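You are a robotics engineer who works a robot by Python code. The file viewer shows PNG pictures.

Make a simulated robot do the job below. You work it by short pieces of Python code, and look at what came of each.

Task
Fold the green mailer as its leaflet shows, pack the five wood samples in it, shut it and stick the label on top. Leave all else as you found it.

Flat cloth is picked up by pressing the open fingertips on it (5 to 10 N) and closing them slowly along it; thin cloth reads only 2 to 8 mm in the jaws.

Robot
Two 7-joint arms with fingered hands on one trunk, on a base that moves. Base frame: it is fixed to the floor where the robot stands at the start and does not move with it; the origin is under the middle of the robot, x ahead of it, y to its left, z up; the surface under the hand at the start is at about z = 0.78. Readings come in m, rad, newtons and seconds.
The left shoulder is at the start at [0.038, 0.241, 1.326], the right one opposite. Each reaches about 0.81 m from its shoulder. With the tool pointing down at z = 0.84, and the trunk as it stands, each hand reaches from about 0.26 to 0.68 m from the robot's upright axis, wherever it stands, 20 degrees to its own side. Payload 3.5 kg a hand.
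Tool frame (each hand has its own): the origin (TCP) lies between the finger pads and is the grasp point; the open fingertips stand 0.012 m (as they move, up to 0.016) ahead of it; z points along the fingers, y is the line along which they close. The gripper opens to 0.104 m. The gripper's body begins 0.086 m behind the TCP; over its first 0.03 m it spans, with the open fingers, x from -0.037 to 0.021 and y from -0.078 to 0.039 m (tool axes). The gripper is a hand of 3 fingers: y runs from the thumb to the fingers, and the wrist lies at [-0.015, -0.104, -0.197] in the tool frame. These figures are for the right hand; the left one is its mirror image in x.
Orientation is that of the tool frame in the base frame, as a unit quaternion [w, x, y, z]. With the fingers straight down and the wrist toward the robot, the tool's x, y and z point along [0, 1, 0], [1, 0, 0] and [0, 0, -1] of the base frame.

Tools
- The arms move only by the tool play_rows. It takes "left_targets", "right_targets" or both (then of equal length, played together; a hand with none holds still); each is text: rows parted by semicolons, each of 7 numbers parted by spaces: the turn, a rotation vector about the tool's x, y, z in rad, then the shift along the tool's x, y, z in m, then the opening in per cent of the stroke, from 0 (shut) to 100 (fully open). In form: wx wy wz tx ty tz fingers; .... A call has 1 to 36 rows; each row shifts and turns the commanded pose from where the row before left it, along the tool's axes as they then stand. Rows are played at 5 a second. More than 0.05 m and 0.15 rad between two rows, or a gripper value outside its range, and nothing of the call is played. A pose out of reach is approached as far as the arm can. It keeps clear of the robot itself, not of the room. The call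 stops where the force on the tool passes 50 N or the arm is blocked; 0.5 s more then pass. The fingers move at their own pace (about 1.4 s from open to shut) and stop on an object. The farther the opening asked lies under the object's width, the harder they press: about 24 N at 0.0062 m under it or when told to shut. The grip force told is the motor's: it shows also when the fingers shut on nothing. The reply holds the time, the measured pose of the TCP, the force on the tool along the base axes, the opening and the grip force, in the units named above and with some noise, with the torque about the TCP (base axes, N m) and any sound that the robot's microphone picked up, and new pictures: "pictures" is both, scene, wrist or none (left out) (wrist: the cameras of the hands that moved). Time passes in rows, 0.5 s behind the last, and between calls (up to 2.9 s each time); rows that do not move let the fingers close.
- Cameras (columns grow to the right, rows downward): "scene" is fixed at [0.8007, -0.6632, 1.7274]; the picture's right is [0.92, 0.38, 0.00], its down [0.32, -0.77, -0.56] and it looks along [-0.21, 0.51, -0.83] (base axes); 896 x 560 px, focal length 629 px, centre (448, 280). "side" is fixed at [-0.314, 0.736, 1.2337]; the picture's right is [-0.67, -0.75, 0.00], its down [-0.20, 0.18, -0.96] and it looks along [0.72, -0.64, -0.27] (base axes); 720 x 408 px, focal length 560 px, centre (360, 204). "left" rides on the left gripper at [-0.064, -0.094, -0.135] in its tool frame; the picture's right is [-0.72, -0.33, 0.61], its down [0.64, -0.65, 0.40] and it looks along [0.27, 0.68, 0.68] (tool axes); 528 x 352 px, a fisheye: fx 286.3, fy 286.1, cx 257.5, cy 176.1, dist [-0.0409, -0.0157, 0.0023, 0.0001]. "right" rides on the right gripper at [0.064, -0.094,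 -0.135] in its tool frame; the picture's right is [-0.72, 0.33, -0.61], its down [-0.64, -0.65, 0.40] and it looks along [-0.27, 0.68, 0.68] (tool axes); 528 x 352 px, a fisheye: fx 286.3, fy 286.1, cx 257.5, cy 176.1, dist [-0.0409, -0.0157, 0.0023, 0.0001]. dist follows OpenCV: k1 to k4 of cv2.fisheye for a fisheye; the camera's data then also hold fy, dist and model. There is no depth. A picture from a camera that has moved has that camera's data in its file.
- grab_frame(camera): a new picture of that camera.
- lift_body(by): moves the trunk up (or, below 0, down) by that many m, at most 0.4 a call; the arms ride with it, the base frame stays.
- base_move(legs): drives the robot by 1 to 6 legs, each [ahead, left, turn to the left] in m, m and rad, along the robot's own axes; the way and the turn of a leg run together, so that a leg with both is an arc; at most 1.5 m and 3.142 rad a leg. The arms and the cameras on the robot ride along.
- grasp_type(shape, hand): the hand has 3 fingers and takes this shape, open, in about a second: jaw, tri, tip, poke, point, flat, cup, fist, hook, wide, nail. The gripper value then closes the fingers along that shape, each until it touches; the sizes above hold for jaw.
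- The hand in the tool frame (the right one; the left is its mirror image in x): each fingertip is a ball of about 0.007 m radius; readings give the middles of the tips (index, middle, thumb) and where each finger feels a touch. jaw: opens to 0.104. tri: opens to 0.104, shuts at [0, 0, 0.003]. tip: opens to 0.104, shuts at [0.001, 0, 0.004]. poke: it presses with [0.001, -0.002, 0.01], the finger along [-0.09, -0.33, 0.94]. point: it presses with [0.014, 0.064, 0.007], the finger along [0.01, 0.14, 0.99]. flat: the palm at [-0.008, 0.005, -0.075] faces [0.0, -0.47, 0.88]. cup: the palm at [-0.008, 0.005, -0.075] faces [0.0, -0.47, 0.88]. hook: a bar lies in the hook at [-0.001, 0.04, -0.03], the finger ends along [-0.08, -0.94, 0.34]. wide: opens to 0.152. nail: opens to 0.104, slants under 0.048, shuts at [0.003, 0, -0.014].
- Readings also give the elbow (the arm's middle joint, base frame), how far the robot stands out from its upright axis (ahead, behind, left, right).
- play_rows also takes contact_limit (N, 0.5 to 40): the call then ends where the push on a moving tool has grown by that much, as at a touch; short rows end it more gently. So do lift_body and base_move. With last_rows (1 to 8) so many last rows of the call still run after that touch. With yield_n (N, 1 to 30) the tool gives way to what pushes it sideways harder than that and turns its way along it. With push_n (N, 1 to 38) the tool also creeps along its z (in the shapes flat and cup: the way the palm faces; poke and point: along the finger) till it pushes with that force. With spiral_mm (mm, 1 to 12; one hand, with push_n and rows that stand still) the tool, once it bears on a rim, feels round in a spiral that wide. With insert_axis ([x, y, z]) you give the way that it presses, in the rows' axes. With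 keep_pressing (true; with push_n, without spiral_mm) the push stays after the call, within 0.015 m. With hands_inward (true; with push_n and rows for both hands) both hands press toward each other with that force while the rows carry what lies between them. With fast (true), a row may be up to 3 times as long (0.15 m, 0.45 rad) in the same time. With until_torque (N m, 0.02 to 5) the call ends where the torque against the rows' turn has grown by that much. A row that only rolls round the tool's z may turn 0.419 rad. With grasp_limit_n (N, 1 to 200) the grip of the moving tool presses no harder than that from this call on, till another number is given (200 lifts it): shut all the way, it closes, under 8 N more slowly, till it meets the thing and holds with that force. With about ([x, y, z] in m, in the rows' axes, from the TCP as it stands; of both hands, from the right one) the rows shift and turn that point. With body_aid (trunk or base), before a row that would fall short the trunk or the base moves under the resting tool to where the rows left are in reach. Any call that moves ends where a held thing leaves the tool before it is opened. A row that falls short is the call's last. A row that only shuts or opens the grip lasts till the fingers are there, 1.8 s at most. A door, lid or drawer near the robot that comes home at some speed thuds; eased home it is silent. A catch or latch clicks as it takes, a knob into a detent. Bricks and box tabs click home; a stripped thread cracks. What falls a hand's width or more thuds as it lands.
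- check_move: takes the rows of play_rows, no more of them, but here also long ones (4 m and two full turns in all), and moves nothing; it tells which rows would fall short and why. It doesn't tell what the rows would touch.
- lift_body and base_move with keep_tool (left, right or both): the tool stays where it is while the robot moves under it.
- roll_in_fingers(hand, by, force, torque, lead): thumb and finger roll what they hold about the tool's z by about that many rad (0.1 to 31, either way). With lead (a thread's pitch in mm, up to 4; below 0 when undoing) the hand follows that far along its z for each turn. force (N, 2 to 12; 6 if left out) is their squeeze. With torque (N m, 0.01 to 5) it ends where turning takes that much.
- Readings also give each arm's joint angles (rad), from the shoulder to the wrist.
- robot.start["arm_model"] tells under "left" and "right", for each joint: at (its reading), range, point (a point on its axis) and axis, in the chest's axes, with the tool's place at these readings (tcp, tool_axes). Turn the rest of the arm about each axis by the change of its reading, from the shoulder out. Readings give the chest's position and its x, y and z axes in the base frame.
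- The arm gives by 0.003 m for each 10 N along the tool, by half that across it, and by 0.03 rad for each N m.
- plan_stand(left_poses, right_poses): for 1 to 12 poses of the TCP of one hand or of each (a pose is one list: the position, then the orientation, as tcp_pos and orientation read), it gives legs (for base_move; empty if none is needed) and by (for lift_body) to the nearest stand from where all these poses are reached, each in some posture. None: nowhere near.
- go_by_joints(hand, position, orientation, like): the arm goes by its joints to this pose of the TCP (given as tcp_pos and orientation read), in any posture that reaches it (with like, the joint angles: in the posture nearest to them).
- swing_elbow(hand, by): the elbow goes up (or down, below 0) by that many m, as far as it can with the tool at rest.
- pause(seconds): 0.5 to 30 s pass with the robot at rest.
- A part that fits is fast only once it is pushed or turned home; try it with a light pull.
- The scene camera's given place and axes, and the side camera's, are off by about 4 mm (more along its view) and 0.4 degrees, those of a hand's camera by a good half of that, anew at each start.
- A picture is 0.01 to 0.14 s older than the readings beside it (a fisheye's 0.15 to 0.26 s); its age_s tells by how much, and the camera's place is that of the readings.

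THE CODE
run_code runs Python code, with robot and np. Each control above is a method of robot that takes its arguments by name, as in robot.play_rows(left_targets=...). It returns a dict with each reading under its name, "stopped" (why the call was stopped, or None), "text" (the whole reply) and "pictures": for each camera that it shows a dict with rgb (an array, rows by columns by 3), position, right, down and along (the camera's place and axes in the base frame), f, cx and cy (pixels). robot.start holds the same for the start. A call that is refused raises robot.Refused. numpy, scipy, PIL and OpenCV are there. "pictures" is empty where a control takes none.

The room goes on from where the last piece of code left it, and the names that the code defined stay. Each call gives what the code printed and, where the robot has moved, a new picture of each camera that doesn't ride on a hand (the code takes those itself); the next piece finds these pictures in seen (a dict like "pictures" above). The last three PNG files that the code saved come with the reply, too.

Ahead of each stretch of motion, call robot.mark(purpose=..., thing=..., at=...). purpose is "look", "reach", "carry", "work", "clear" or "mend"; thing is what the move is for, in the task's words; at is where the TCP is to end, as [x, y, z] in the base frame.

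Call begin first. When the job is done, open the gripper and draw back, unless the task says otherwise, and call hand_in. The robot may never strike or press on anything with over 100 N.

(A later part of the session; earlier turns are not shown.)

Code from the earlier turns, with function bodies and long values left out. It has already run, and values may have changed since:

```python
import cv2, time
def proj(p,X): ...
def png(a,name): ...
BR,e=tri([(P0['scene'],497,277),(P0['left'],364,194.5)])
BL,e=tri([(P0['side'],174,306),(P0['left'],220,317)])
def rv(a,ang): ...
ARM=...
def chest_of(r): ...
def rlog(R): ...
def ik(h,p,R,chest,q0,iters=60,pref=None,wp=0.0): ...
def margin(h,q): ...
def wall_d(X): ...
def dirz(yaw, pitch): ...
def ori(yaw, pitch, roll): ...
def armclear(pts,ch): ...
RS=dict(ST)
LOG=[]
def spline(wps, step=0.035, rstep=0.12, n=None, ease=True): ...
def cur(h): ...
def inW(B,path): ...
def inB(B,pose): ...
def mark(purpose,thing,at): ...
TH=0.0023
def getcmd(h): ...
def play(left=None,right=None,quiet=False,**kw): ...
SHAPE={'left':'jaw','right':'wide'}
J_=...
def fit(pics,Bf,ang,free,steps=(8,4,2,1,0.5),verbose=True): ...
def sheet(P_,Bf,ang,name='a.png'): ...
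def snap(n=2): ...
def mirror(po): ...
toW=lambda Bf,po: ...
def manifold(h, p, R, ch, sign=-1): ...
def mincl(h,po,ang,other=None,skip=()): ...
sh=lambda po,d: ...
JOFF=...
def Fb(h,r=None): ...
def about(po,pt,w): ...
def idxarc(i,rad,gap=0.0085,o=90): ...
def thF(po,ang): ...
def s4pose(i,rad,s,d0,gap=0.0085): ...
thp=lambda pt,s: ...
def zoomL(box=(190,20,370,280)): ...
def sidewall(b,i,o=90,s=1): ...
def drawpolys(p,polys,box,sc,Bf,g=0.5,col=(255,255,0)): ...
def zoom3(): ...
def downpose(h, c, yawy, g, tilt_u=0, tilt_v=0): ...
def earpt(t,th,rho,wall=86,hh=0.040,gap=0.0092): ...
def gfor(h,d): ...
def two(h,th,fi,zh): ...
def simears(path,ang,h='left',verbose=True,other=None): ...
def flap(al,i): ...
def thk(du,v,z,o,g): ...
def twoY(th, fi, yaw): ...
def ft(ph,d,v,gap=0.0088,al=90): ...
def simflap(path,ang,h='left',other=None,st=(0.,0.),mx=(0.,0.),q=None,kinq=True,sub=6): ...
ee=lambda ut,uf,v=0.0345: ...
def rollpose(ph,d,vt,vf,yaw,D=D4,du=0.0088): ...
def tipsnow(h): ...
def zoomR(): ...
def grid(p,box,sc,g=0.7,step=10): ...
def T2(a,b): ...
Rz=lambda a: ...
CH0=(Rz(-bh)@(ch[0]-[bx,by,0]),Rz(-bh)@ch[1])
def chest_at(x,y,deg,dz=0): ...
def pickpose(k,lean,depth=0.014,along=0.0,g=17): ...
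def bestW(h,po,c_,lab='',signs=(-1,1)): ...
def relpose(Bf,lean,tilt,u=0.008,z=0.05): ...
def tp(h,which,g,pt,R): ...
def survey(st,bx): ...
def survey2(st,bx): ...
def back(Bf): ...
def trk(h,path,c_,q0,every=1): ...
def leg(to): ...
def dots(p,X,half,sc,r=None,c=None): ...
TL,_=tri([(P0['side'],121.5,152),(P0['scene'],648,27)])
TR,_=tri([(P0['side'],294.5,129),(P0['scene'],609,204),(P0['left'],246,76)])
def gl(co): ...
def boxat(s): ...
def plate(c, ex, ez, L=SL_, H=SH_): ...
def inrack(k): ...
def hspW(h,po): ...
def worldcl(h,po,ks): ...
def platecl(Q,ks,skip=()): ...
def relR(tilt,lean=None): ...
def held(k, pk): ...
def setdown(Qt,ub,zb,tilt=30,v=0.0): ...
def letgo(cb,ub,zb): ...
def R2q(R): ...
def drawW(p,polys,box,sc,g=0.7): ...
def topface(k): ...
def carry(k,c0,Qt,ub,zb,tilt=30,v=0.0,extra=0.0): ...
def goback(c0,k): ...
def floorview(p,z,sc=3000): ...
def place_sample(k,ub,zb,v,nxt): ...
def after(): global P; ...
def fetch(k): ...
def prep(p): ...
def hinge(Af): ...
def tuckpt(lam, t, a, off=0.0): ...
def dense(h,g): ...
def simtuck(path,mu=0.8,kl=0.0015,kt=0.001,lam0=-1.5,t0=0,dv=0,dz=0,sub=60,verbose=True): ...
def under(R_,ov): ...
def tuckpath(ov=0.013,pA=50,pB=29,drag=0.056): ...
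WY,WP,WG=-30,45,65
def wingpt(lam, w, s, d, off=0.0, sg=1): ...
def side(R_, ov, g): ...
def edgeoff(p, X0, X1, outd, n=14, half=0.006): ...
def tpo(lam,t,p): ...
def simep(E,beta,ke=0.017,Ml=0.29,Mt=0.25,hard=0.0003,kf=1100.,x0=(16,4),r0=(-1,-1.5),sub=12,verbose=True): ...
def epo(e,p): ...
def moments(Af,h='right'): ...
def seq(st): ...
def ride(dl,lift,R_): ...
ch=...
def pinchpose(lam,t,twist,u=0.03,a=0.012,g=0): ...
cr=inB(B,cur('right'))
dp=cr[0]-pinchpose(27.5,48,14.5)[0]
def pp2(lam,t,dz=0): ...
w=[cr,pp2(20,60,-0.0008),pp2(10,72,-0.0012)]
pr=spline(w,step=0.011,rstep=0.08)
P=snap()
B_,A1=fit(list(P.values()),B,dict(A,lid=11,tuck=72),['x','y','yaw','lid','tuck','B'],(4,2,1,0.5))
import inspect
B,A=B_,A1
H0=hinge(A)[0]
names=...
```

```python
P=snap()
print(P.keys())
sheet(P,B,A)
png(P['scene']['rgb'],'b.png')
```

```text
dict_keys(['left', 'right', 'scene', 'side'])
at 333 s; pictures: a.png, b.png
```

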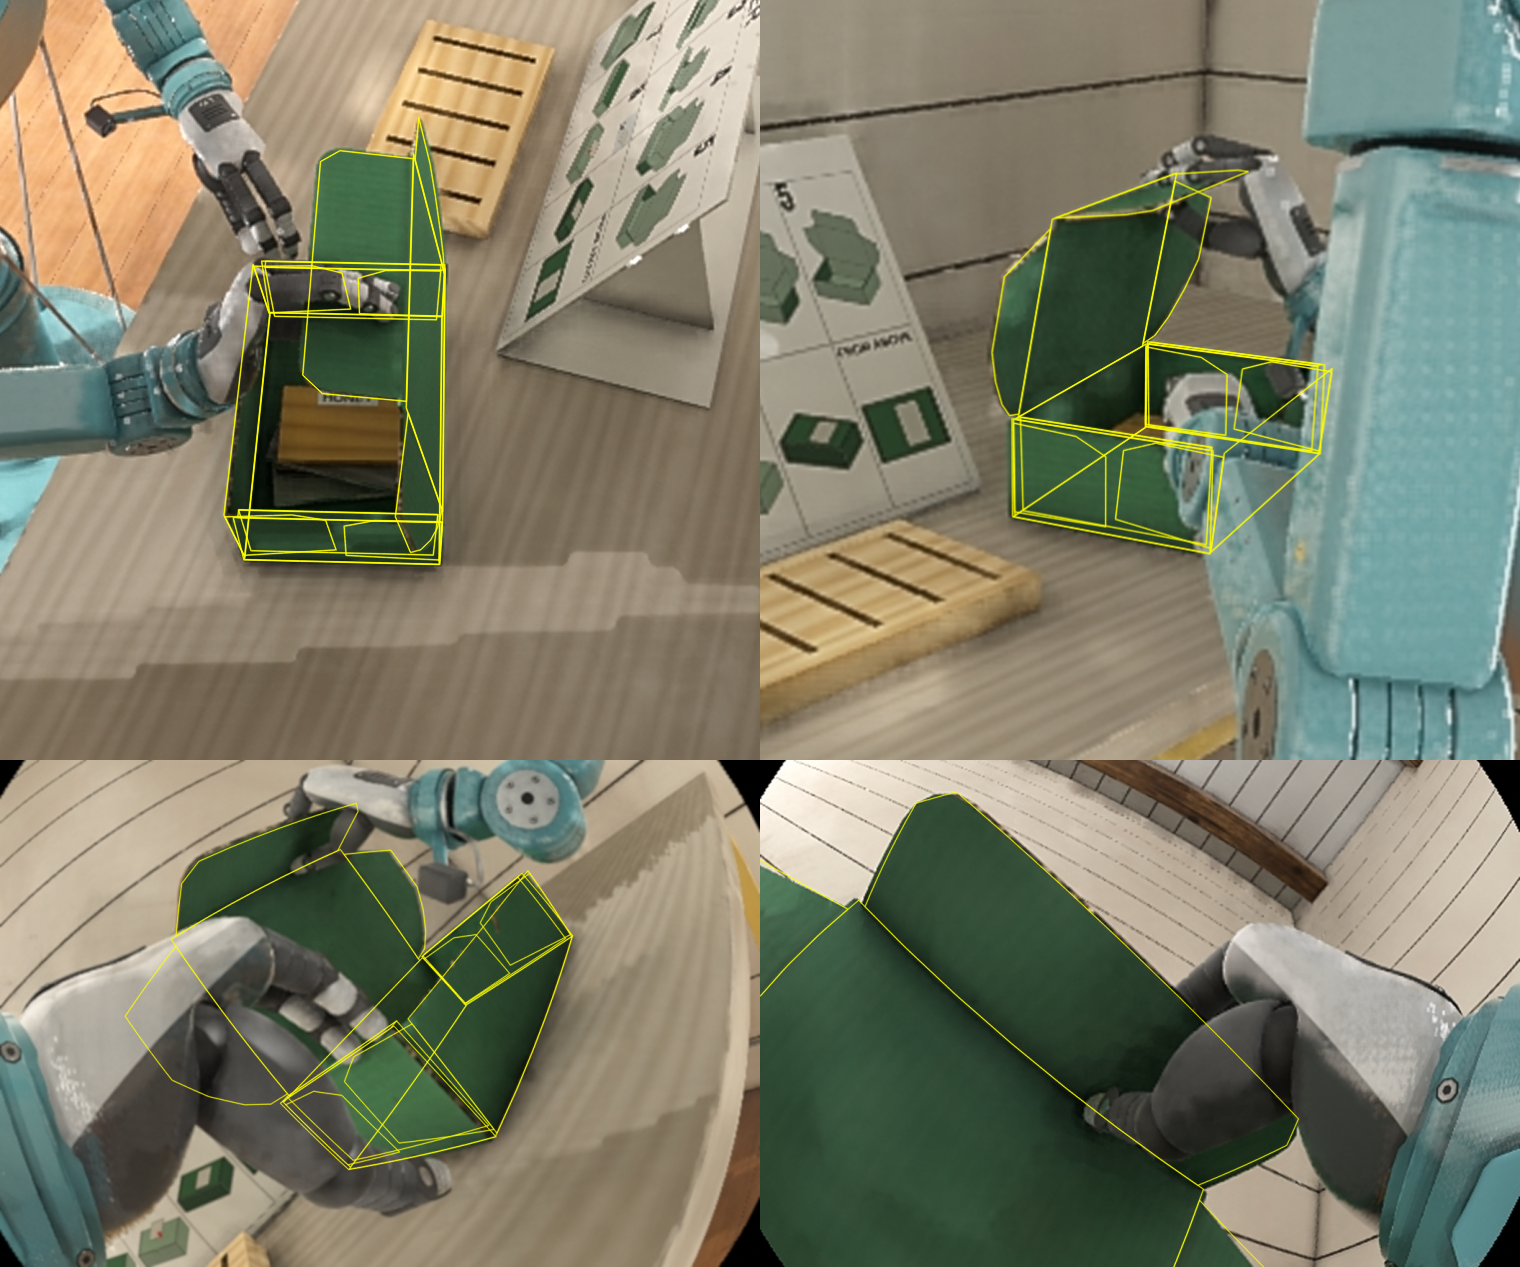

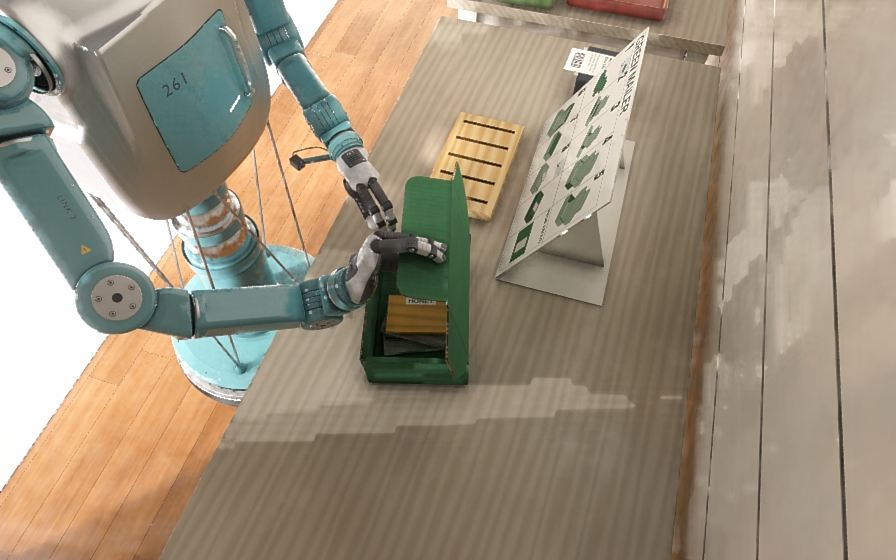

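```python
print(RS['text'][:3000])
print(TL,TR,BR,BL,WY,WP,WG)
# rectified leaflet
def rect(p,TL,TR,BL,w=1400,h=900):
    a,b=np.meshgrid(np.linspace(0,1,w),np.linspace(0,1,h)); X=TL+a[...,None]*(TR-TL)+b[...,None]*(BL-TL)
    uv=proj(p,X.reshape(-1,3)).reshape(h,w,2).astype(np.float32); return cv2.remap(p['rgb'],uv[...,0],uv[...,1],cv2.INTER_CUBIC)
png(np.concatenate([rect(P['side'],np.array(TL),np.array(TR),np.array(BL),1200,700),rect(P['scene'],np.array(TL),np.array(TR),np.array(BL),1200,700)]),'a.png')
```

```text
clock: 332.5
left_tcp_pos: [0.4191, -0.0591, 0.8413]
left_orientation: [0.307, 0.832, 0.433, 0.161]
left_wrist_force: [1.2, 0.2, 4.5]
left_mean force: [0.55, 0.42, 4.28]
left_torque: [-0.1, -0.09, 0.03]
left_grip_width: 0.0646
left_gripper_force: 0.0
left_shape: wide
left_fingertips: [[-0.0066, 0.0387, 0.004], [0.0112, 0.0396, 0.0037], [0.0005, -0.0395, 0.0029]]
left_touch: [[-0.0074, 0.0366, 0.0079], -, -]
left_joint angles: [-0.045, 0.269, -0.59, 1.976, -0.124, -0.342, 0.255]
left_elbow: [0.0431, 0.2505, 0.9194]
right_tcp_pos: [0.5899, -0.1889, 1.0122]
right_orientation: [0.425, 0.385, 0.548, 0.609]
right_wrist_force: [-2.2, 0.1, -0.3]
right_mean force: [-1.38, 0.08, -0.02]
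right_torque: [-0.06, 0.29, 0.03]
right_grip_width: 0.0
right_gripper_force: 20.3
right_shape: wide
right_fingertips: [[0.006, 0.0032, 0.0037], [-0.0107, 0.0034, 0.0027], [0.0009, -0.0093, 0.0031]]
right_touch: [[0.0074, -0.0009, 0.0029], [-0.0115, -0.0011, 0.0009], [0.0004, -0.005, 0.0044]]
right_joint angles: [0.895, 0.49, -1.41, 1.244, -1.855, -1.237, 2.73]
right_elbow: [0.2295, -0.4224, 1.0181]
right joints allow a turn about the tool's z of: [3.665, -3.142]
trunk travel left (down, up): [-0.31, 0.444]
robot x, y, heading: [-0.0115, -0.0482, -0.05]
stands out: [0.628, 0.24, 0.372, 0.428]
chest position: [0.0301, -0.0555, 1.2166]
chest axes: [[0.9915, -0.0525, -0.1188], [0.0529, 0.9986, 0.0], [0.1187, -0.0063, 0.9929]]
[0.7463 0.3832 1.0504] [ 0.7867 -0.0377  1.048 ] [ 0.6379 -0.049   0.7924] [0.603  0.3681 0.7829] -30 45 65
at 333 s; pictures: a.png
```

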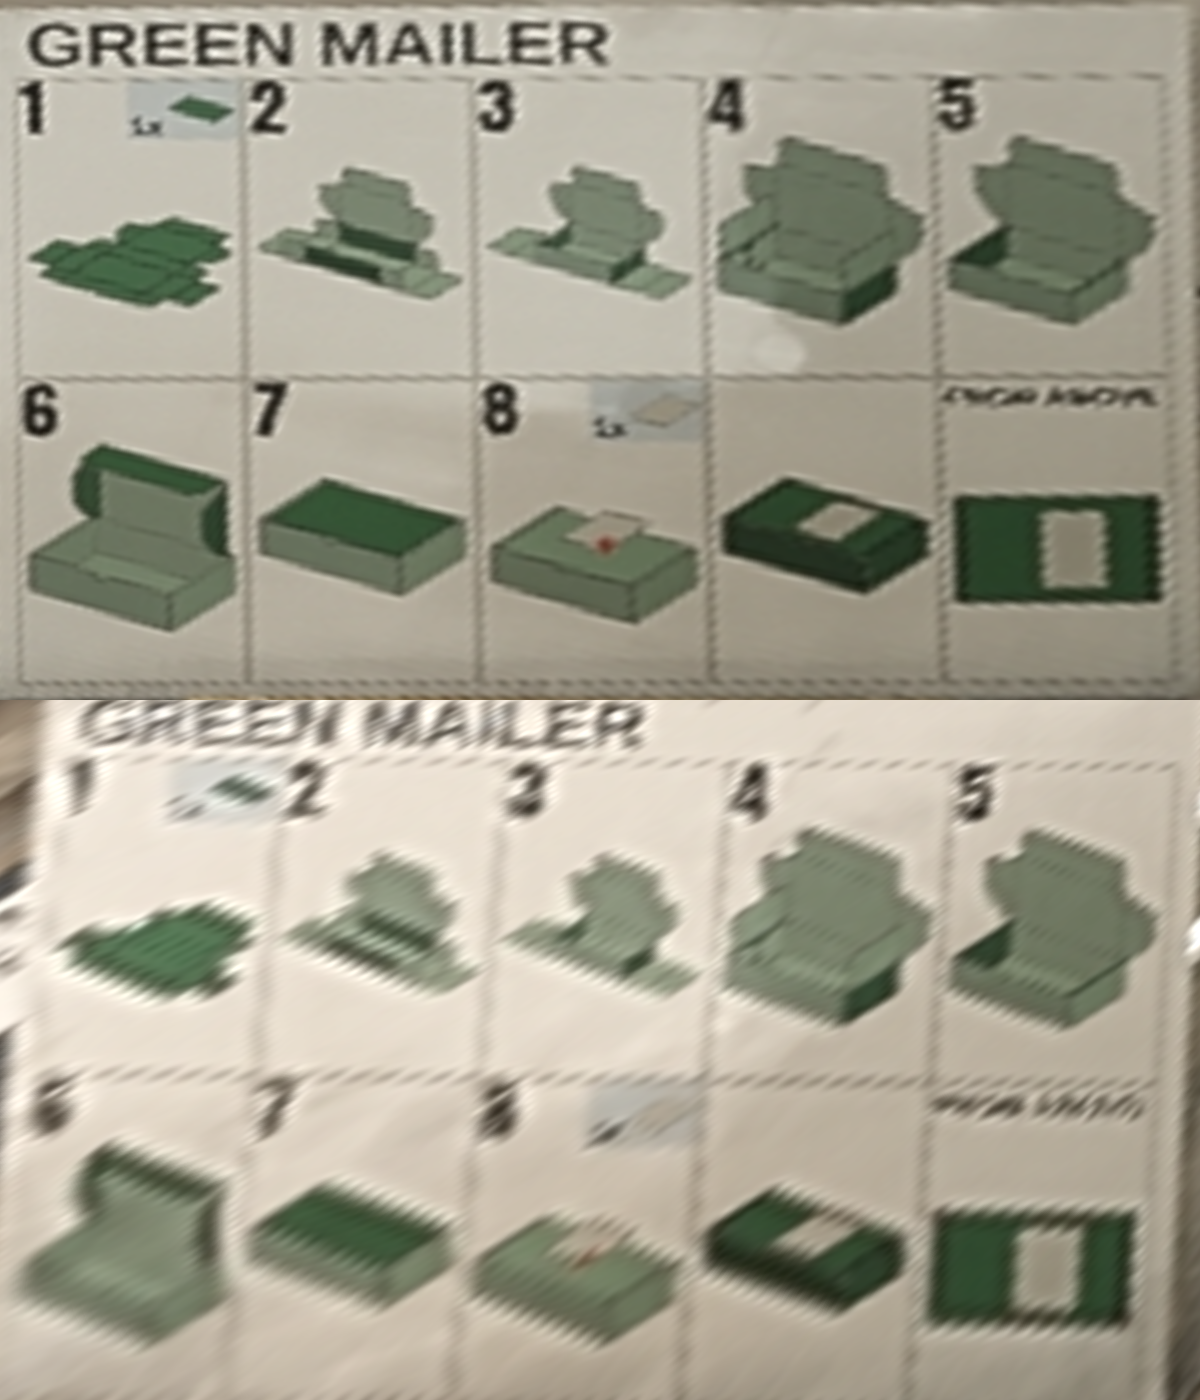

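```python
print(J_,JOFF,TH,SHAPE)
for nm,M,ks in [('idx',(0.012,0.028,-0.087),('iP','iD','idx')),('mid',(-0.012,0.034,-0.088),('mP','mD','mid')),('th',(0.003,-0.034,-0.095),('tm','tI','th'))]:
    for j in range(3):
        X=np.array([M]+[J_[k][j] for k in ks]); print(nm,j,np.linalg.norm(np.diff(X,axis=0),axis=1),np.degrees(np.arctan2(np.diff(X,axis=0)[:,1],np.diff(X,axis=0)[:,2])).round(0))
print([ (l['clock'],l.get('left_shape'),l.get('right_shape')) for i,l in enumerate(LOG) if i==0 or (l.get('left_shape'),l.get('right_shape'))!=(LOG[i-1].get('left_shape'),LOG[i-1].get('right_shape'))])
print(robot.start.keys())
print(ARM['right']['pt'],ARM['right']['tcp'])
print(CH0)
```

```text
{'iP': [(0.012, 0.026, -0.04), (0.014, 0.043, -0.042), (0.012, 0.062, -0.052)], 'iD': [(0.009, 0.018, -0.015), (0.011, 0.052, -0.017), (0.01, 0.075, -0.03)], 'idx': [(0.006, 0.007, 0.004), (0.0063, 0.058, 0.0025), (0.0056, 0.082, -0.0135)], 'mP': [(-0.011, 0.038, -0.038), (-0.009, 0.062, -0.044), (-0.007, 0.075, -0.056)], 'mD': [(-0.011, 0.023, -0.014), (-0.008, 0.064, -0.017), (-0.008, 0.083, -0.03)], 'mid': [(-0.011, 0.007, 0.004), (-0.011, 0.059, 0.0043), (-0.011, 0.082, -0.0116)], 'tm': [(0.005, -0.032, -0.052), (0.005, -0.047, -0.054), (0.005, -0.049, -0.052)], 'tI': [(0.004, -0.021, -0.021), (0.006, -0.056, -0.022), (0.008, -0.066, -0.027)], 'th': [(0, -0.008, 0.003), (0, -0.0585, 0.002), (0.001, -0.083, -0.014)]} {'mD': (0, 0.002, 0.006), 'mP': (0, 0.003, 0.003), 'iP': (0, 0.007, 0.002), 'iD': (0, 0.006, 0.005), 'tI': (0, -0.004, 0.001), 'tm': (0, -0.004, -0.002), 'th': (-0.0005, -0.001, 0.0007)} 0.0023 {'left': 'wide', 'right': 'wide'}
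idx 0 [0.047  0.0264 0.0222] [ -2. -18. -30.]
idx 1 [0.0475 0.0267 0.0209] [18. 20. 17.]
idx 2 [0.0488 0.0256 0.0185] [44. 31. 23.]
mid 0 [0.0502 0.0283 0.0241] [  5. -32. -42.]
mid 1 [0.0522 0.0271 0.0221] [ 32.   4. -13.]
mid 2 [0.0522 0.0272 0.0187] [52. 17. -3.]
th 0 [0.0431 0.0329 0.0276] [ 3. 20. 28.]
th 1 [0.0431 0.0333 0.0249] [-18. -16.  -6.]
th 2 [0.0456 0.0304 0.0225] [-19. -34. -53.]
[(2.3, 'jaw', 'jaw'), (17.9, 'jaw', 'wide'), (211.1, 'wide', 'wide')]
dict_keys(['stopped', 'text', 'clock', 'left_tcp_pos', 'left_orientation', 'left_wrist_force', 'left_torque', 'left_grip_width', 'left_gripper_force', 'left_shape', 'left_fingertips', 'left_joint angles', 'left_elbow', 'right_tcp_pos', 'right_orientation', 'right_wrist_force', 'right_torque', 'right_grip_width', 'right_gripper_force', 'right_shape', 'right_fingertips', 'right_joint angles', 'right_elbow', 'trunk travel left (down, up)', 'robot x, y, heading', 'stands out', 'chest position', 'chest axes', 'pictures', 'arm_model'])
[[ 0.02   -0.1735  0.    ]
 [ 0.02   -0.2405  0.    ]
 [-0.0132 -0.3134 -0.0422]
 [-0.065  -0.4882 -0.1524]
 [ 0.0254 -0.4728 -0.1709]
 [ 0.1987 -0.3965 -0.1719]
 [ 0.234  -0.3964 -0.2141]] [ 0.313  -0.3813 -0.3636]
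(array([ 0.0431, -0.0003,  1.2153]), array([[ 0.9932, -0.0003,  0.1164],
       [ 0.0002,  1.    ,  0.0007],
       [-0.1164, -0.0007,  0.9932]]))
at 333 s; pictures: none, as the robot has not moved
```

```python
FK=np.array([0,0.031,-0.0875]); FA=47.
def fax():
    a=np.radians(FA); return np.array([0,np.sin(a),np.cos(a)]),np.array([0,-np.cos(a),np.sin(a)])
def paddle(X,psi,pitch,a=0.022,roll=0,g=100):
    # right hand, flat: the fingers' inner side at a from the knuckles lies at X (box axes)
    f,n=fax(); fw=dirz(psi,pitch); nw=np.array([-np.cos(np.radians(psi)),np.sin(np.radians(psi)),0]); nw=rv(fw,np.radians(roll))@nw
    R_=np.stack([np.cross(fw,nw),fw,nw],1)@np.stack([np.cross(f,n),f,n],1).T
    return (np.array(X,float)-R_@(FK+a*f+0.010*n),R_,g)
def wp_(lam,w,pitch,psi=3,s=0.112,out=0.0,a=0.022): return paddle(wingpt(lam,w,s,0.066)+[out+0.001,0,0],psi,pitch,a)
key=[wp_(15,5,10,out=0.01),wp_(15,45,10),wp_(15,92,10),wp_(42,92,15)]
for st in [None,(0.02,-0.22,10,0),(0.0,-0.30,16,0),(0.0,-0.30,16,0.08),(-0.03,-0.36,21,0.05)]:
    c_=chest_of(RS) if st is None else chest_at(*st)
    print('stand',st)
    for i,k in enumerate(key):
        bestW('right',toW(B,k),c_,'R%d'%i); 
    for i,k in enumerate(key):
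        bestW('left',toW(B,mirror(k)),c_,'L%d'%i)
```

```text
stand None
R0 -1 [ 0.6  0.3 -0.1  1.3  1.3 -0.6  0.6] m0.67 b0.13 | +1 [ 1.5  0.7 -2.1  1.3  1.7  0.5  1.5] m0.51 b0.25
R1 -1 [ 0.4  0.3 -0.1  1.5  1.2 -0.6  0.7] m0.69 b0.12 | +1 [ 1.4  0.8 -2.   1.5  1.9  0.5  1.2] m0.60 b0.25
R2 -1 [ 0.3  0.2 -0.1  1.7  1.  -0.6  0.8] m0.62 b0.10 | +1 [ 1.2  0.8 -1.8  1.7  2.1  0.5  0.8] m0.73 b0.22
R3 -1 [ 0.2  0.3 -0.2  1.7  1.1 -0.5  0.8] m0.67 b0.11 | +1 [ 1.2  0.9 -1.8  1.7  2.1  0.5  0.8] m0.75 b0.22
L0 -1 [ 0.6  0.1 -1.   1.6 -0.9 -1.4  2.9] m0.09 b0.05 | +1 [ 0.7  0.2 -1.2  1.6  2.4  1.5 -0.1] m0.48 b0.08
L1 -1 [ 0.6  0.  -1.1  1.6 -0.9 -1.5  3. ] m0.01 b0.04 | +1 [ 0.7  0.1 -1.2  1.6  2.3  1.6 -0.1] m0.45 b0.05
L2 -1 [ 0.5 -0.2 -1.   1.3 -1.1 -1.4  3. ] m0.01 b-0.00 | +1 [ 0.9 -0.1 -1.5  1.3  2.6  1.7  0.1] m0.30 b0.07
L3 -1 [ 1.1 -0.2 -1.9  1.3 -0.2 -1.8 -2.7] m0.22 b0.08 | +1 [ 0.9 -0.1 -1.6  1.3  2.6  1.7  0.2] m0.26 b0.05
stand (0.02, -0.22, 10, 0)
R0 -1 [ 0.3  0.2 -0.2  1.7  0.5 -0.5  1.4] m0.60 b0.09 | +1 [ 1.4  0.8 -2.   1.7  2.5  0.8  0.6] m0.39 b0.22
R1 -1 [ 0.3  0.6 -0.6  1.9 -0.3 -0.5  2.5] m0.53 b0.14 | +1 [ 1.2  0.8 -1.8  1.9  2.5  0.9  0.5] m0.40 b0.18
R2 -1 [ 0.2  0.4 -0.6  1.9 -0.3 -0.5  2.4] m0.58 b0.09 | +1 [ 0.9  0.8 -1.5  1.9  2.5  0.9  0.2] m0.38 b0.14
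R3 -1 [ 0.2  0.5 -0.6  1.9 -0.5 -0.5  2.5] m0.50 b0.09 | +1 [ 0.7  0.8 -1.4  1.9  2.4  0.9  0.2] m0.43 b0.12
L0 -1 [ 0.3  0.1 -0.6  1.9 -0.8 -0.9  2.6] m0.42 b0.04 | +1 [ 0.5  0.4 -0.9  1.9  2.4  1.1 -0.3] m0.47 b0.08
L1 -1 [ 0.2  0.1 -0.7  1.9 -1.  -0.9  2.6] m0.38 b0.00 | +1 [ 0.6  0.4 -1.2  1.9  2.4  1.3 -0.1] m0.49 b0.07
L2 -1 [ 0.4  0.1 -1.   1.8 -1.  -1.2  2.8] m0.17 b0.02 | +1 [ 0.7  0.2 -1.3  1.8  2.4  1.4 -0.1] m0.50 b0.06
L3 -1 [ 0.3  0.1 -1.   1.7 -1.  -1.2  2.9] m0.10 b-0.01 | +1 [ 0.6  0.2 -1.4  1.7  2.3  1.4 -0. ] m0.53 b0.03
stand (0.0, -0.3, 16, 0)
R0 -1 [ 0.5  0.4 -0.5  1.7 -0.2 -0.5  2.4] m0.63 b0.14 | +1 [ 1.3  0.7 -1.8  1.7  2.6  0.9  0.5] m0.27 b0.21
R1 -1 [ 0.3  0.3 -0.5  1.8 -0.3 -0.5  2.2] m0.71 b0.10 | +1 [ 0.9  0.7 -1.3  1.8  2.6  0.8  0.1] m0.31 b0.17
R2 -1 [ 0.3  0.3 -0.6  1.8 -0.5 -0.6  2.4] m0.60 b0.07 | +1 [ 0.6  0.5 -1.1  1.8  2.5  0.8 -0.2] m0.34 b0.12
R3 -1 [ 0.2  0.3 -0.7  1.8 -0.6 -0.6  2.6] m0.45 b0.07 | +1 [ 0.5  0.5 -1.1  1.8  2.5  0.8 -0.1] m0.38 b0.11
L0 -1 [ 0.4  0.2 -0.6  1.7 -0.6 -0.7  2.5] m0.48 b0.08 | +1 [ 0.5  0.3 -0.7  1.7  2.5  0.8 -0.5] m0.34 b0.10
L1 -1 [ 0.3  0.2 -0.6  1.8 -0.7 -0.8  2.6] m0.45 b0.05 | +1 [ 0.5  0.3 -0.8  1.8  2.4  0.9 -0.4] m0.45 b0.08
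L2 -1 [ 0.3  0.  -0.7  1.7 -0.9 -0.8  2.6] m0.40 b0.01 | +1 [ 0.6  0.3 -1.1  1.7  2.4  1.1 -0.2] m0.49 b0.07
L3 -1 [ 0.2  0.  -0.7  1.7 -0.9 -0.8  2.7] m0.34 b-0.01 | +1 [ 0.6  0.3 -1.2  1.7  2.4  1.2 -0.1] m0.48 b0.06
stand (0.0, -0.3, 16, 0.08)
R0 -1 [ 0.4  0.3 -0.4  1.4 -0.5 -0.2  2.5] m0.54 b0.11 | +1 [ 0.7  0.6 -1.1  1.4  2.2  0.5  0.3] m0.61 b0.18
R1 -1 [ 0.3  0.2 -0.4  1.5 -0.6 -0.3  2.5] m0.50 b0.08 | +1 [ 0.5  0.5 -0.9  1.5  2.2  0.5  0.1] m0.64 b0.14
R2 -1 [ 0.2  0.1 -0.4  1.6 -0.8 -0.3  2.5] m0.46 b0.04 | +1 [ 0.4  0.4 -0.9  1.6  2.2  0.6 -0.1] m0.68 b0.10
R3 -1 [ 0.1  0.1 -0.4  1.5 -0.8 -0.2  2.6] m0.45 b0.03 | +1 [ 0.3  0.4 -0.8  1.5  2.1  0.5 -0. ] m0.73 b0.08
L0 -1 [ 0.3  0.  -0.4  1.5 -0.9 -0.4  2.6] m0.40 b0.03 | +1 [ 0.5  0.3 -0.8  1.5  2.2  0.7 -0.1] m0.64 b0.10
L1 -1 [ 0.2  0.1 -0.5  1.5 -1.1 -0.5  2.8] m0.17 b0.02 | +1 [ 0.5  0.3 -1.   1.5  2.2  0.9  0. ] m0.65 b0.09
L2 -1 [ 0.3  0.  -0.7  1.5 -1.2 -0.7  3. ] m0.01 b0.02 | +1 [ 0.7  0.3 -1.4  1.5  2.3  1.1  0.2] m0.57 b0.09
L3 -1 [ 0.1 -0.1 -0.6  1.4 -1.3 -0.5  3. ] m0.01 b-0.02 | +1 [ 0.7  0.3 -1.5  1.4  2.3  1.2  0.3] m0.54 b0.07
stand (-0.03, -0.36, 21, 0.05)
R0 -1 [ 0.5  0.2 -0.4  1.4 -0.5 -0.3  2.4] m0.57 b0.11 | +1 [ 0.8  0.5 -1.1  1.4  2.4  0.6  0.1] m0.44 b0.18
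R1 -1 [ 0.4  0.2 -0.4  1.5 -0.6 -0.4  2.5] m0.54 b0.08 | +1 [ 0.6  0.4 -0.9  1.5  2.4  0.6 -0.1] m0.48 b0.14
R2 -1 [ 0.3  0.1 -0.5  1.5 -0.8 -0.5  2.6] m0.38 b0.05 | +1 [ 0.4  0.2 -0.7  1.5  2.3  0.6 -0.3] m0.55 b0.08
R3 -1 [ 0.2  0.1 -0.5  1.5 -0.8 -0.4  2.6] m0.36 b0.04 | +1 [ 0.4  0.3 -0.8  1.5  2.3  0.6 -0.2] m0.58 b0.08
L0 -1 [ 0.5  0.1 -0.4  1.3 -0.6 -0.4  2.5] m0.48 b0.07 | +1 [ 0.6  0.3 -0.8  1.3  2.4  0.5 -0.2] m0.46 b0.12
L1 -1 [ 0.4  0.1 -0.5  1.4 -0.8 -0.5  2.6] m0.37 b0.05 | +1 [ 0.5  0.2 -0.8  1.4  2.3  0.6 -0.2] m0.54 b0.10
L2 -1 [ 0.4 -0.1 -0.5  1.4 -1.  -0.5  2.7] m0.34 b0.01 | +1 [ 0.6  0.2 -1.   1.4  2.3  0.8 -0.1] m0.58 b0.09
L3 -1 [ 0.3 -0.1 -0.5  1.4 -1.  -0.4  2.7] m0.31 b-0.00 | +1 [ 0.6  0.2 -1.1  1.4  2.3  0.8  0. ] m0.56 b0.08
at 333 s; pictures: none, as the robot has not moved
```

```python
def fl(yaw,pitch,roll):
    f,n=fax(); return ori(yaw,pitch,roll)@np.stack([np.array([1.,0,0]),-n,f],1).T
def ftip(X,R_,g=100):  # right hand flat: middle of the fingertip balls at X
    f,n=fax(); return (np.array(X,float)-R_@(FK+0.098*f),R_,g)
print(np.abs(fl(3,10,90)-key[0][1]).max())
getcmd('left');getcmd('right')
r0=inB(B,cur('right')); l0=inB(B,cur('left')); print(r0[0],l0[0])
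cr=np.r_[0.03,hinge(A)[1]]
r1=sh(about(r0,cr,[-np.radians(25),0,0]),[0,-0.010,0]); r1=(r1[0],r1[1],25); print('pitch',np.degrees(np.arcsin(-r1[1][2,2])))
r2=(r1[0]-0.08*r1[1][:,2]+[0.005,0,0.005],r1[1],30)
def simq(h,path,c_,q0,lab=''):
    q=np.array(q0,float); rec=[]; 
    for p,R,g_ in path:
        q1,e,pts=ik(h,p,R,c_,q,60); rec.append((e,margin(h,q1).min(),armclear(pts,c_),wall_d(pts[3]),np.abs(q1-q).max(),abs(q1[5]))); q=q1
    rec=np.array(rec); print('  ',lab,'n',len(path),'err %.3f marg %.2f body %.2f wall %.2f dq %.2f |q6| %.2f'%(rec[:,0].max(),rec[:,1].min(),rec[:,2].min(),rec[:,3].min(),rec[:,4].max(),rec[:,5].min()),q.round(2),'elb z %.2f'%pts[3][2]); return q
def lidpt(lam,u,s,off):
    l=np.radians(lam); return np.array([u,H0[0],H0[1]])+s*np.array([0,-np.sin(l),np.cos(l)])+off*np.array([0,np.cos(l),np.sin(l)])
def chain(st,verbose=True,qL=None,qR=None):
    c0=chest_of(RS); c1=chest_at(*st)
    T=lambda po:(lambda Rr,t0,t1:(Rr@(po[0]-t1)+t0,Rr@po[1],po[2]))(c0[1]@c1[1].T,c0[0],c1[0])  # pose before the drive
    rdy=ftip([0.215,-0.10,0.20],fl(0,15,90))
    out={}
    for h in('right','left'):
        m=(lambda x:x) if h=='right' else mirror; W=lambda x:toW(B,m(x))
        pre=[cur(h)]+([toW(B,r1),toW(B,r2)] if h=='right' else [toW(B,sh(l0,[-0.01,-0.01,0.04]))])+[T(W(rdy))]
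        print(h,'ready before drive',inB(B,pre[-1])[0])
        q=simq(h,spline(pre),c0,RS[h+'_joint angles'],'release')
        qq=qL if h=='left' else qR
        if qq is not None: q=ik(h,*W(rdy)[:2],c1,qq)[0]; print('   set',q.round(2))
        q=simq(h,spline([W(rdy)]+[W(k) for k in key]),c1,q,'wings')
        up=ftip([0.15,0.0,0.21],fl(-25,25,50))
        if h=='right':
            tk=[ftip(np.r_[0.02,tuckpt(l,t,0.05,0.008)],fl(-40,p,r)) for l,t,p,r in[(40,45,40,0),(55,80,30,0),(66,100,25,0)]]
        else: tk=[ftip(lidpt(l,0.02,0.06,0.008),fl(-70,40,-r)) for l,r in[(40,10),(66,5),(90,0)]]
        q=simq(h,spline([W(key[-1]),W(up),W(tk[0])]),c1,q,'to lid')
        q=simq(h,spline([W(k) for k in tk]),c1,q,'tuck')
for st in [(0.0,-0.30,16,0),(-0.05,-0.30,14,0),(-0.05,-0.38,21,0)]:
    print('STAND',st); chain(st)
```

```text
3.3306690738754696e-16
[0.0308 0.0338 0.2332] [-0.1533 -0.0812  0.059 ]
pitch 18.543852374990614
STAND (0.0, -0.3, 16, 0)
right ready before drive [ 0.0131 -0.1726  0.2161]
   release n 25 err 0.010 marg 0.01 body 0.07 wall 0.30 dq 0.18 |q6| 0.77 [ 0.05  1.11 -0.71  2.5  -0.56 -0.86  2.99] elb z 1.06
   wings n 14 err 0.000 marg 0.09 body 0.09 wall 0.11 dq 0.15 |q6| 0.55 [ 0.35  0.45 -0.86  1.82 -0.64 -0.72  2.81] elb z 0.94
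   to lid n 21 err 0.000 marg 0.24 body 0.10 wall 0.10 dq 0.23 |q6| 0.43 [ 1.69  0.97 -1.81  2.27  0.96 -0.82  0.74] elb z 1.21
   tuck n 5 err 0.000 marg 0.22 body 0.13 wall 0.14 dq 0.26 |q6| 0.47 [ 1.03  0.98 -1.69  2.07 -0.03 -0.47  1.15] elb z 1.09
left ready before drive [-0.2324 -0.0879  0.2163]
   release n 20 err 0.003 marg 0.01 body -0.09 wall 0.95 dq 0.11 |q6| 0.42 [-0.58 -0.39 -0.32  2.5  -0.09 -0.56  1.19] elb z 0.99
   wings n 14 err 0.000 marg 0.01 body -0.09 wall 0.68 dq 0.27 |q6| 0.37 [-0.04 -0.39 -0.28  1.71 -0.86 -0.37  2.07] elb z 0.94
   to lid n 27 err 0.000 marg 0.13 body -0.08 wall 0.73 dq 0.15 |q6| 0.47 [ 1.11  0.48 -1.07  1.33  1.33 -0.99 -0.68] elb z 1.07
   tuck n 3 err 0.000 marg 0.90 body 0.20 wall 0.99 dq 0.08 |q6| 0.93 [ 0.99  0.51 -1.08  1.41  1.28 -0.93 -0.5 ] elb z 1.05
STAND (-0.05, -0.3, 14, 0)
right ready before drive [ 0.0329 -0.122   0.2159]
   release n 25 err 0.000 marg 0.01 body 0.10 wall 0.30 dq 0.16 |q6| 0.77 [ 0.38  1.1  -0.88  2.36 -0.4  -0.79  2.99] elb z 1.07
   wings n 14 err 0.000 marg 0.07 body 0.12 wall 0.12 dq 0.15 |q6| 0.42 [ 0.53  0.43 -0.92  1.63 -0.57 -0.64  2.85] elb z 0.96
   to lid n 21 err 0.000 marg 0.01 body 0.14 wall 0.12 dq 0.21 |q6| 0.16 [ 2.27  0.58 -2.56  2.04  0.88 -0.24  1.14] elb z 1.34
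   tuck n 5 err 0.000 marg 0.13 body 0.18 wall 0.17 dq 0.25 |q6| 0.32 [ 1.3   0.87 -1.92  1.87 -0.06 -0.32  1.34] elb z 1.12
left ready before drive [-0.2155 -0.0459  0.2162]
   release n 20 err 0.000 marg 0.01 body -0.09 wall 0.94 dq 0.13 |q6| 0.42 [-0.38 -0.39 -0.28  2.41 -0.22 -0.66  1.34] elb z 0.96
   wings n 14 err 0.000 marg 0.01 body -0.09 wall 0.70 dq 0.29 |q6| 0.38 [ 0.13 -0.39 -0.22  1.55 -0.93 -0.39  2.18] elb z 0.94
   to lid n 27 err 0.000 marg 0.12 body -0.06 wall 0.74 dq 0.16 |q6| 0.49 [ 1.18  0.37 -1.05  1.04  1.4  -0.99 -0.83] elb z 1.09
   tuck n 3 err 0.000 marg 0.80 body 0.19 wall 0.96 dq 0.08 |q6| 0.93 [ 1.07  0.42 -1.07  1.16  1.36 -0.93 -0.63] elb z 1.06
STAND (-0.05, -0.38, 21, 0)
right ready before drive [ 0.0176 -0.1103  0.2159]
   release n 25 err 0.000 marg 0.01 body 0.08 wall 0.32 dq 0.16 |q6| 0.77 [ 0.51  0.98 -1.06  2.38 -0.46 -1.06  2.99] elb z 1.05
   wings n 14 err 0.000 marg 0.01 body 0.12 wall 0.09 dq 0.15 |q6| 0.59 [ 0.62  0.38 -1.03  1.56 -0.63 -0.81  2.99] elb z 0.97
   to lid n 21 err 0.000 marg 0.08 body 0.13 wall 0.09 dq 0.18 |q6| 0.47 [ 1.95  0.73 -2.11  2.03  0.99 -0.63  0.94] elb z 1.26
   tuck n 5 err 0.000 marg 0.44 body 0.16 wall 0.15 dq 0.27 |q6| 0.50 [ 1.25  0.8  -1.85  1.88 -0.04 -0.5   1.38] elb z 1.11
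left ready before drive [-0.2195 -0.0045  0.2161]
   release n 19 err 0.000 marg 0.01 body -0.08 wall 0.94 dq 0.10 |q6| 0.43 [-0.17 -0.39 -0.04  2.35  0.18 -0.83  1.06] elb z 0.94
   wings n 14 err 0.000 marg 0.01 body -0.08 wall 0.64 dq 0.26 |q6| 0.33 [ 0.22 -0.38 -0.11  1.49 -0.37 -0.33  1.63] elb z 0.94
   to lid n 27 err 0.000 marg 0.12 body -0.05 wall 0.68 dq 0.27 |q6| 0.42 [ 1.32  0.1  -0.89  0.44  1.47 -1.1  -1.33] elb z 1.12
   tuck n 3 err 0.000 marg 0.58 body 0.17 wall 0.85 dq 0.19 |q6| 1.07 [ 1.15  0.22 -0.92  0.72  1.44 -1.07 -1.05] elb z 1.07
at 333 s; pictures: scene, side
```

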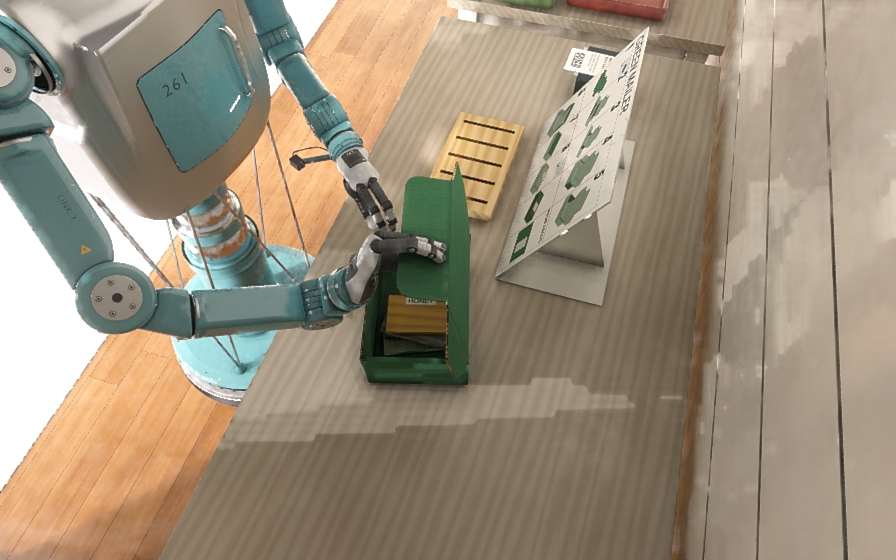

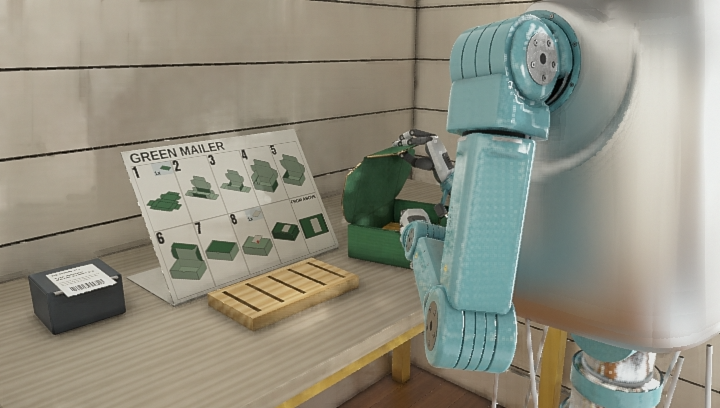

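```python
def sim2(h,path,c_,q0):
    q=np.array(q0,float); rec=[]
    for p,R,g_ in path:
        q1,e,pts=ik(h,p,R,c_,q,40); rec.append((e,margin(h,q1).min(),armclear(pts,c_),wall_d(pts[3]),np.abs(q1-q).max(),abs(q1[5]),pts[3][2])); q=q1
    rec=np.array(rec); return q,np.array([rec[:,0].max(),rec[:,1].min(),rec[:,2].min(),rec[:,3].min(),rec[:,4].max(),rec[:,5].min(),rec[:,6].min()])
def sc2(r): return min(r[1],0.35)+4*min(r[2],0.07)+2.5*min(r[3],0.22)-50*r[0]-max(0,r[4]-0.25)+0.5*min(r[5],0.3)+2*min(r[6],0.9)
def full(h,Bf,PP=12):
    m=(lambda x:x) if h=='right' else mirror; W=lambda x:toW(Bf,m(x))
    ks=[wp_(15,5,PP,out=0.02),wp_(15,45,PP),wp_(15,92,PP),wp_(42,92,PP+4)]
    if h=='right': tk=[ftip([0.14,-0.03,0.21],fl(-15,25,65))]+[ftip(np.r_[0.04,tuckpt(l,t,0.05,0.008)],fl(-25,p,r)) for l,t,p,r in[(40,45,35,35),(58,60,30,30),(64,100,25,25)]]
    else: tk=[ftip([0.15,0.03,0.17],fl(-25,30,55))]+[ftip(lidpt(l,0.04,0.06,0.008),fl(-50,45,r)) for l,r in[(58,15),(90,10)]]
    return [W(ks[0])]+spline([W(k) for k in ks+tk],step=0.045,rstep=0.14,ease=False)
import time; t0=time.time()
for st in [(-0.012,-0.058,-3,0),(-0.03,-0.15,3,0),(-0.03,-0.22,8,0),(-0.03,-0.22,8,0.06),(-0.05,-0.22,14,0),(-0.03,-0.22,0,0),(-0.03,-0.28,8,0.03)]:
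    c_=chest_at(*st); print('STAND',st)
    for h in('right','left'):
        pa=full(h,B)
        for sg in(-1,1):
            m=manifold(h,pa[0][0],pa[0][1],c_,sg); best=None
            for q,pts in m[::2]:
                qe,r=sim2(h,pa,c_,q)
                if best is None or sc2(r)>best[0]: best=(sc2(r),q,qe,r)
            if best: print('  ',h[0],sg,'%.2f'%best[0],best[1].round(1),'->',best[2].round(1),best[3].round(2))
    if time.time()-t0>200: break
print(time.time()-t0)
```

```text
STAND (-0.012, -0.058, -3, 0)
   r -1 3.12 [ 0.6  0.3 -0.1  1.3  1.3 -0.6  0.7] -> [ 0.1  0.8 -0.3  1.9  1.4 -0.8 -0.3] [0.   0.37 0.09 0.33 0.25 0.55 0.92]
   r 1 2.72 [ 1.1  0.7 -1.4  1.3  1.2  0.1  1.7] -> [ 0.7  1.2 -1.2  1.9  1.6 -0.3 -0.2] [0.   0.37 0.16 0.28 0.56 0.12 0.96]
   l -1 2.31 [ 0.5  0.1 -0.9  1.7 -0.9 -1.4  2.9] -> [ 0.8  0.3 -1.1  1.8  0.4 -1.3  0.9] [ 0.    0.01 -0.05  0.94  0.22  1.26  0.92]
   l 1 0.36 [ 0.2 -0.2 -0.5  1.7  2.   1.  -0.5] -> [ 0.3 -0.3 -0.4  1.8  2.9  1.4 -3. ] [ 0.03  0.01 -0.1   0.9   0.4   0.98  0.91]
STAND (-0.03, -0.15, 3, 0)
   r -1 3.04 [ 0.6  0.4 -0.4  1.4  0.9 -0.3  1.2] -> [ 0.4  1.  -0.8  2.   0.9 -0.5  0.4] [0.   0.27 0.09 0.23 0.2  0.35 0.92]
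   r 1 1.00 [ 1.3  0.7 -1.7  1.4  2.2  0.4  0.8] -> [ 1.5  1.  -2.2  2.   2.5  0.3 -0.7] [0.03 0.01 0.17 0.22 0.29 0.13 1.09]
   l -1 2.57 [ 0.6  0.3 -1.   1.7 -0.7 -1.3  2.9] -> [ 1.1  0.5 -1.4  1.8  0.7 -1.1  0.9] [0.   0.01 0.02 0.94 0.17 1.05 0.93]
   l 1 -1.72 [ 0.2 -0.4 -0.2  1.7  2.2  0.6 -1. ] -> [ 0.3 -0.3 -0.4  1.8  2.9  1.4 -3. ] [ 0.07  0.01 -0.09  0.83  0.65  0.57  0.91]
STAND (-0.03, -0.22, 8, 0)
   r -1 2.84 [ 0.6  0.4 -0.6  1.5  0.3 -0.3  1.9] -> [ 0.5  1.  -1.1  2.1  0.3 -0.5  1.1] [0.   0.19 0.08 0.17 0.2  0.34 0.92]
   r 1 0.86 [ 1.6  0.6 -2.2  1.5  2.5  0.7  1. ] -> [ 1.6  0.8 -2.4  2.1  2.6  0.6 -0.6] [0.04 0.01 0.13 0.19 0.23 0.36 1.14]
   l -1 2.69 [ 0.5  0.3 -0.8  1.7 -0.7 -1.   2.8] -> [ 1.1  0.6 -1.4  1.7  0.8 -1.   0.8] [0.   0.12 0.02 0.9  0.19 0.95 0.93]
   l 1 -1.11 [ 1.1  0.5 -1.5  1.7  2.7  1.3  0.2] -> [ 1.9  0.3 -2.6  1.6  2.9  0.1 -0.5] [0.05 0.01 0.06 0.95 1.7  0.07 0.95]
STAND (-0.03, -0.22, 8, 0.06)
   r -1 2.87 [ 0.6  0.4 -0.6  1.3  0.3 -0.1  1.8] -> [ 0.5  0.9 -1.1  1.9  0.2 -0.4  1.1] [0.   0.3  0.07 0.18 0.2  0.15 0.98]
   r 1 1.99 [ 1.5  0.4 -2.5  1.3  2.4  0.8  1.3] -> [ 1.4  0.7 -2.4  1.9  2.4  0.6 -0.5] [0.02 0.01 0.13 0.21 0.22 0.46 1.17]
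   l -1 2.44 [ 0.4  0.2 -0.8  1.6 -0.8 -0.9  2.9] -> [ 1.   0.5 -1.4  1.6  0.7 -0.8  0.7] [ 0.    0.01 -0.01  0.87  0.24  0.82  0.97]
   l 1 0.25 [ 1.1  0.5 -1.7  1.6  2.7  1.3  0.4] -> [ 1.7  0.3 -2.6  1.5  2.9  0.2 -0.6] [0.04 0.01 0.09 0.93 0.96 0.16 1.06]
STAND (-0.05, -0.22, 14, 0)
   r -1 2.85 [ 0.5  0.4 -0.2  1.5  0.6 -0.4  1.5] -> [ 0.2  0.9 -0.7  2.1  0.5 -0.5  0.8] [0.   0.18 0.06 0.19 0.19 0.4  0.91]
   r 1 0.47 [ 1.5  0.8 -2.   1.5  2.4  0.6  0.8] -> [ 1.6  1.  -2.4  2.1  2.5  0.6 -0.6] [0.04 0.01 0.15 0.18 0.22 0.34 1.12]
   l -1 2.67 [ 0.7  0.2 -1.   1.5 -0.6 -1.   2.9] -> [ 1.4  0.4 -1.7  1.5  1.  -0.8  0.7] [0.   0.03 0.04 0.9  0.18 0.78 0.95]
   l 1 -3.52 [ 0.4 -0.3 -0.2  1.5  2.4  0.5 -1.1] -> [ 0.5 -0.3 -0.5  1.5  2.9  1.4 -3. ] [ 0.1   0.01 -0.1   0.79  0.94  0.51  0.92]
STAND (-0.03, -0.22, 0, 0)
   r -1 2.95 [ 0.8  0.3 -0.8  1.3  0.3 -0.3  2. ] -> [ 0.8  0.8 -1.4  2.   0.4 -0.5  1.1] [0.   0.32 0.08 0.17 0.2  0.26 0.93]
   r 1 1.82 [ 1.7  0.3 -2.5  1.3  2.5  0.7  1.2] -> [ 1.7  0.6 -2.5  2.   2.5  0.6 -0.5] [0.02 0.01 0.13 0.21 0.19 0.3  1.16]
   l -1 2.73 [ 0.3  0.4 -0.6  1.9 -0.7 -1.   2.7] -> [ 0.9  0.7 -1.2  1.9  0.7 -1.   0.8] [0.   0.17 0.02 0.9  0.19 1.03 0.92]
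   l 1 -1.45 [ 0.9  0.7 -1.4  1.9  2.7  1.4  0.1] -> [ 1.8  0.6 -2.6  1.8  2.9  0.3 -0.7] [0.06 0.01 0.07 0.96 1.58 0.19 0.98]
STAND (-0.03, -0.28, 8, 0.03)
   r -1 2.85 [ 0.7  0.3 -0.7  1.3 -0.1 -0.3  2.4] -> [ 0.8  0.8 -1.5  1.9 -0.  -0.5  1.5] [0.   0.3  0.07 0.14 0.23 0.29 0.96]
   r 1 1.35 [ 1.5  0.4 -2.3  1.3  2.6  0.8  1. ] -> [ 1.6  0.5 -2.5  1.9  2.6  0.8 -0.4] [0.03 0.01 0.11 0.2  0.18 0.52 1.14]
   l -1 2.76 [ 0.3  0.2 -0.4  1.7 -0.7 -0.7  2.5] -> [ 1.   0.7 -1.2  1.7  0.9 -0.9  0.5] [ 0.    0.32 -0.01  0.81  0.22  0.68  0.94]
   l 1 0.67 [ 1.4  0.6 -2.1  1.7  2.8  1.3  0.6] -> [ 1.8  0.5 -2.6  1.6  2.9  0.1 -0.7] [0.03 0.01 0.11 0.92 0.63 0.07 1.09]
110.216552734375
at 333 s; pictures: none, as the robot has not moved
```

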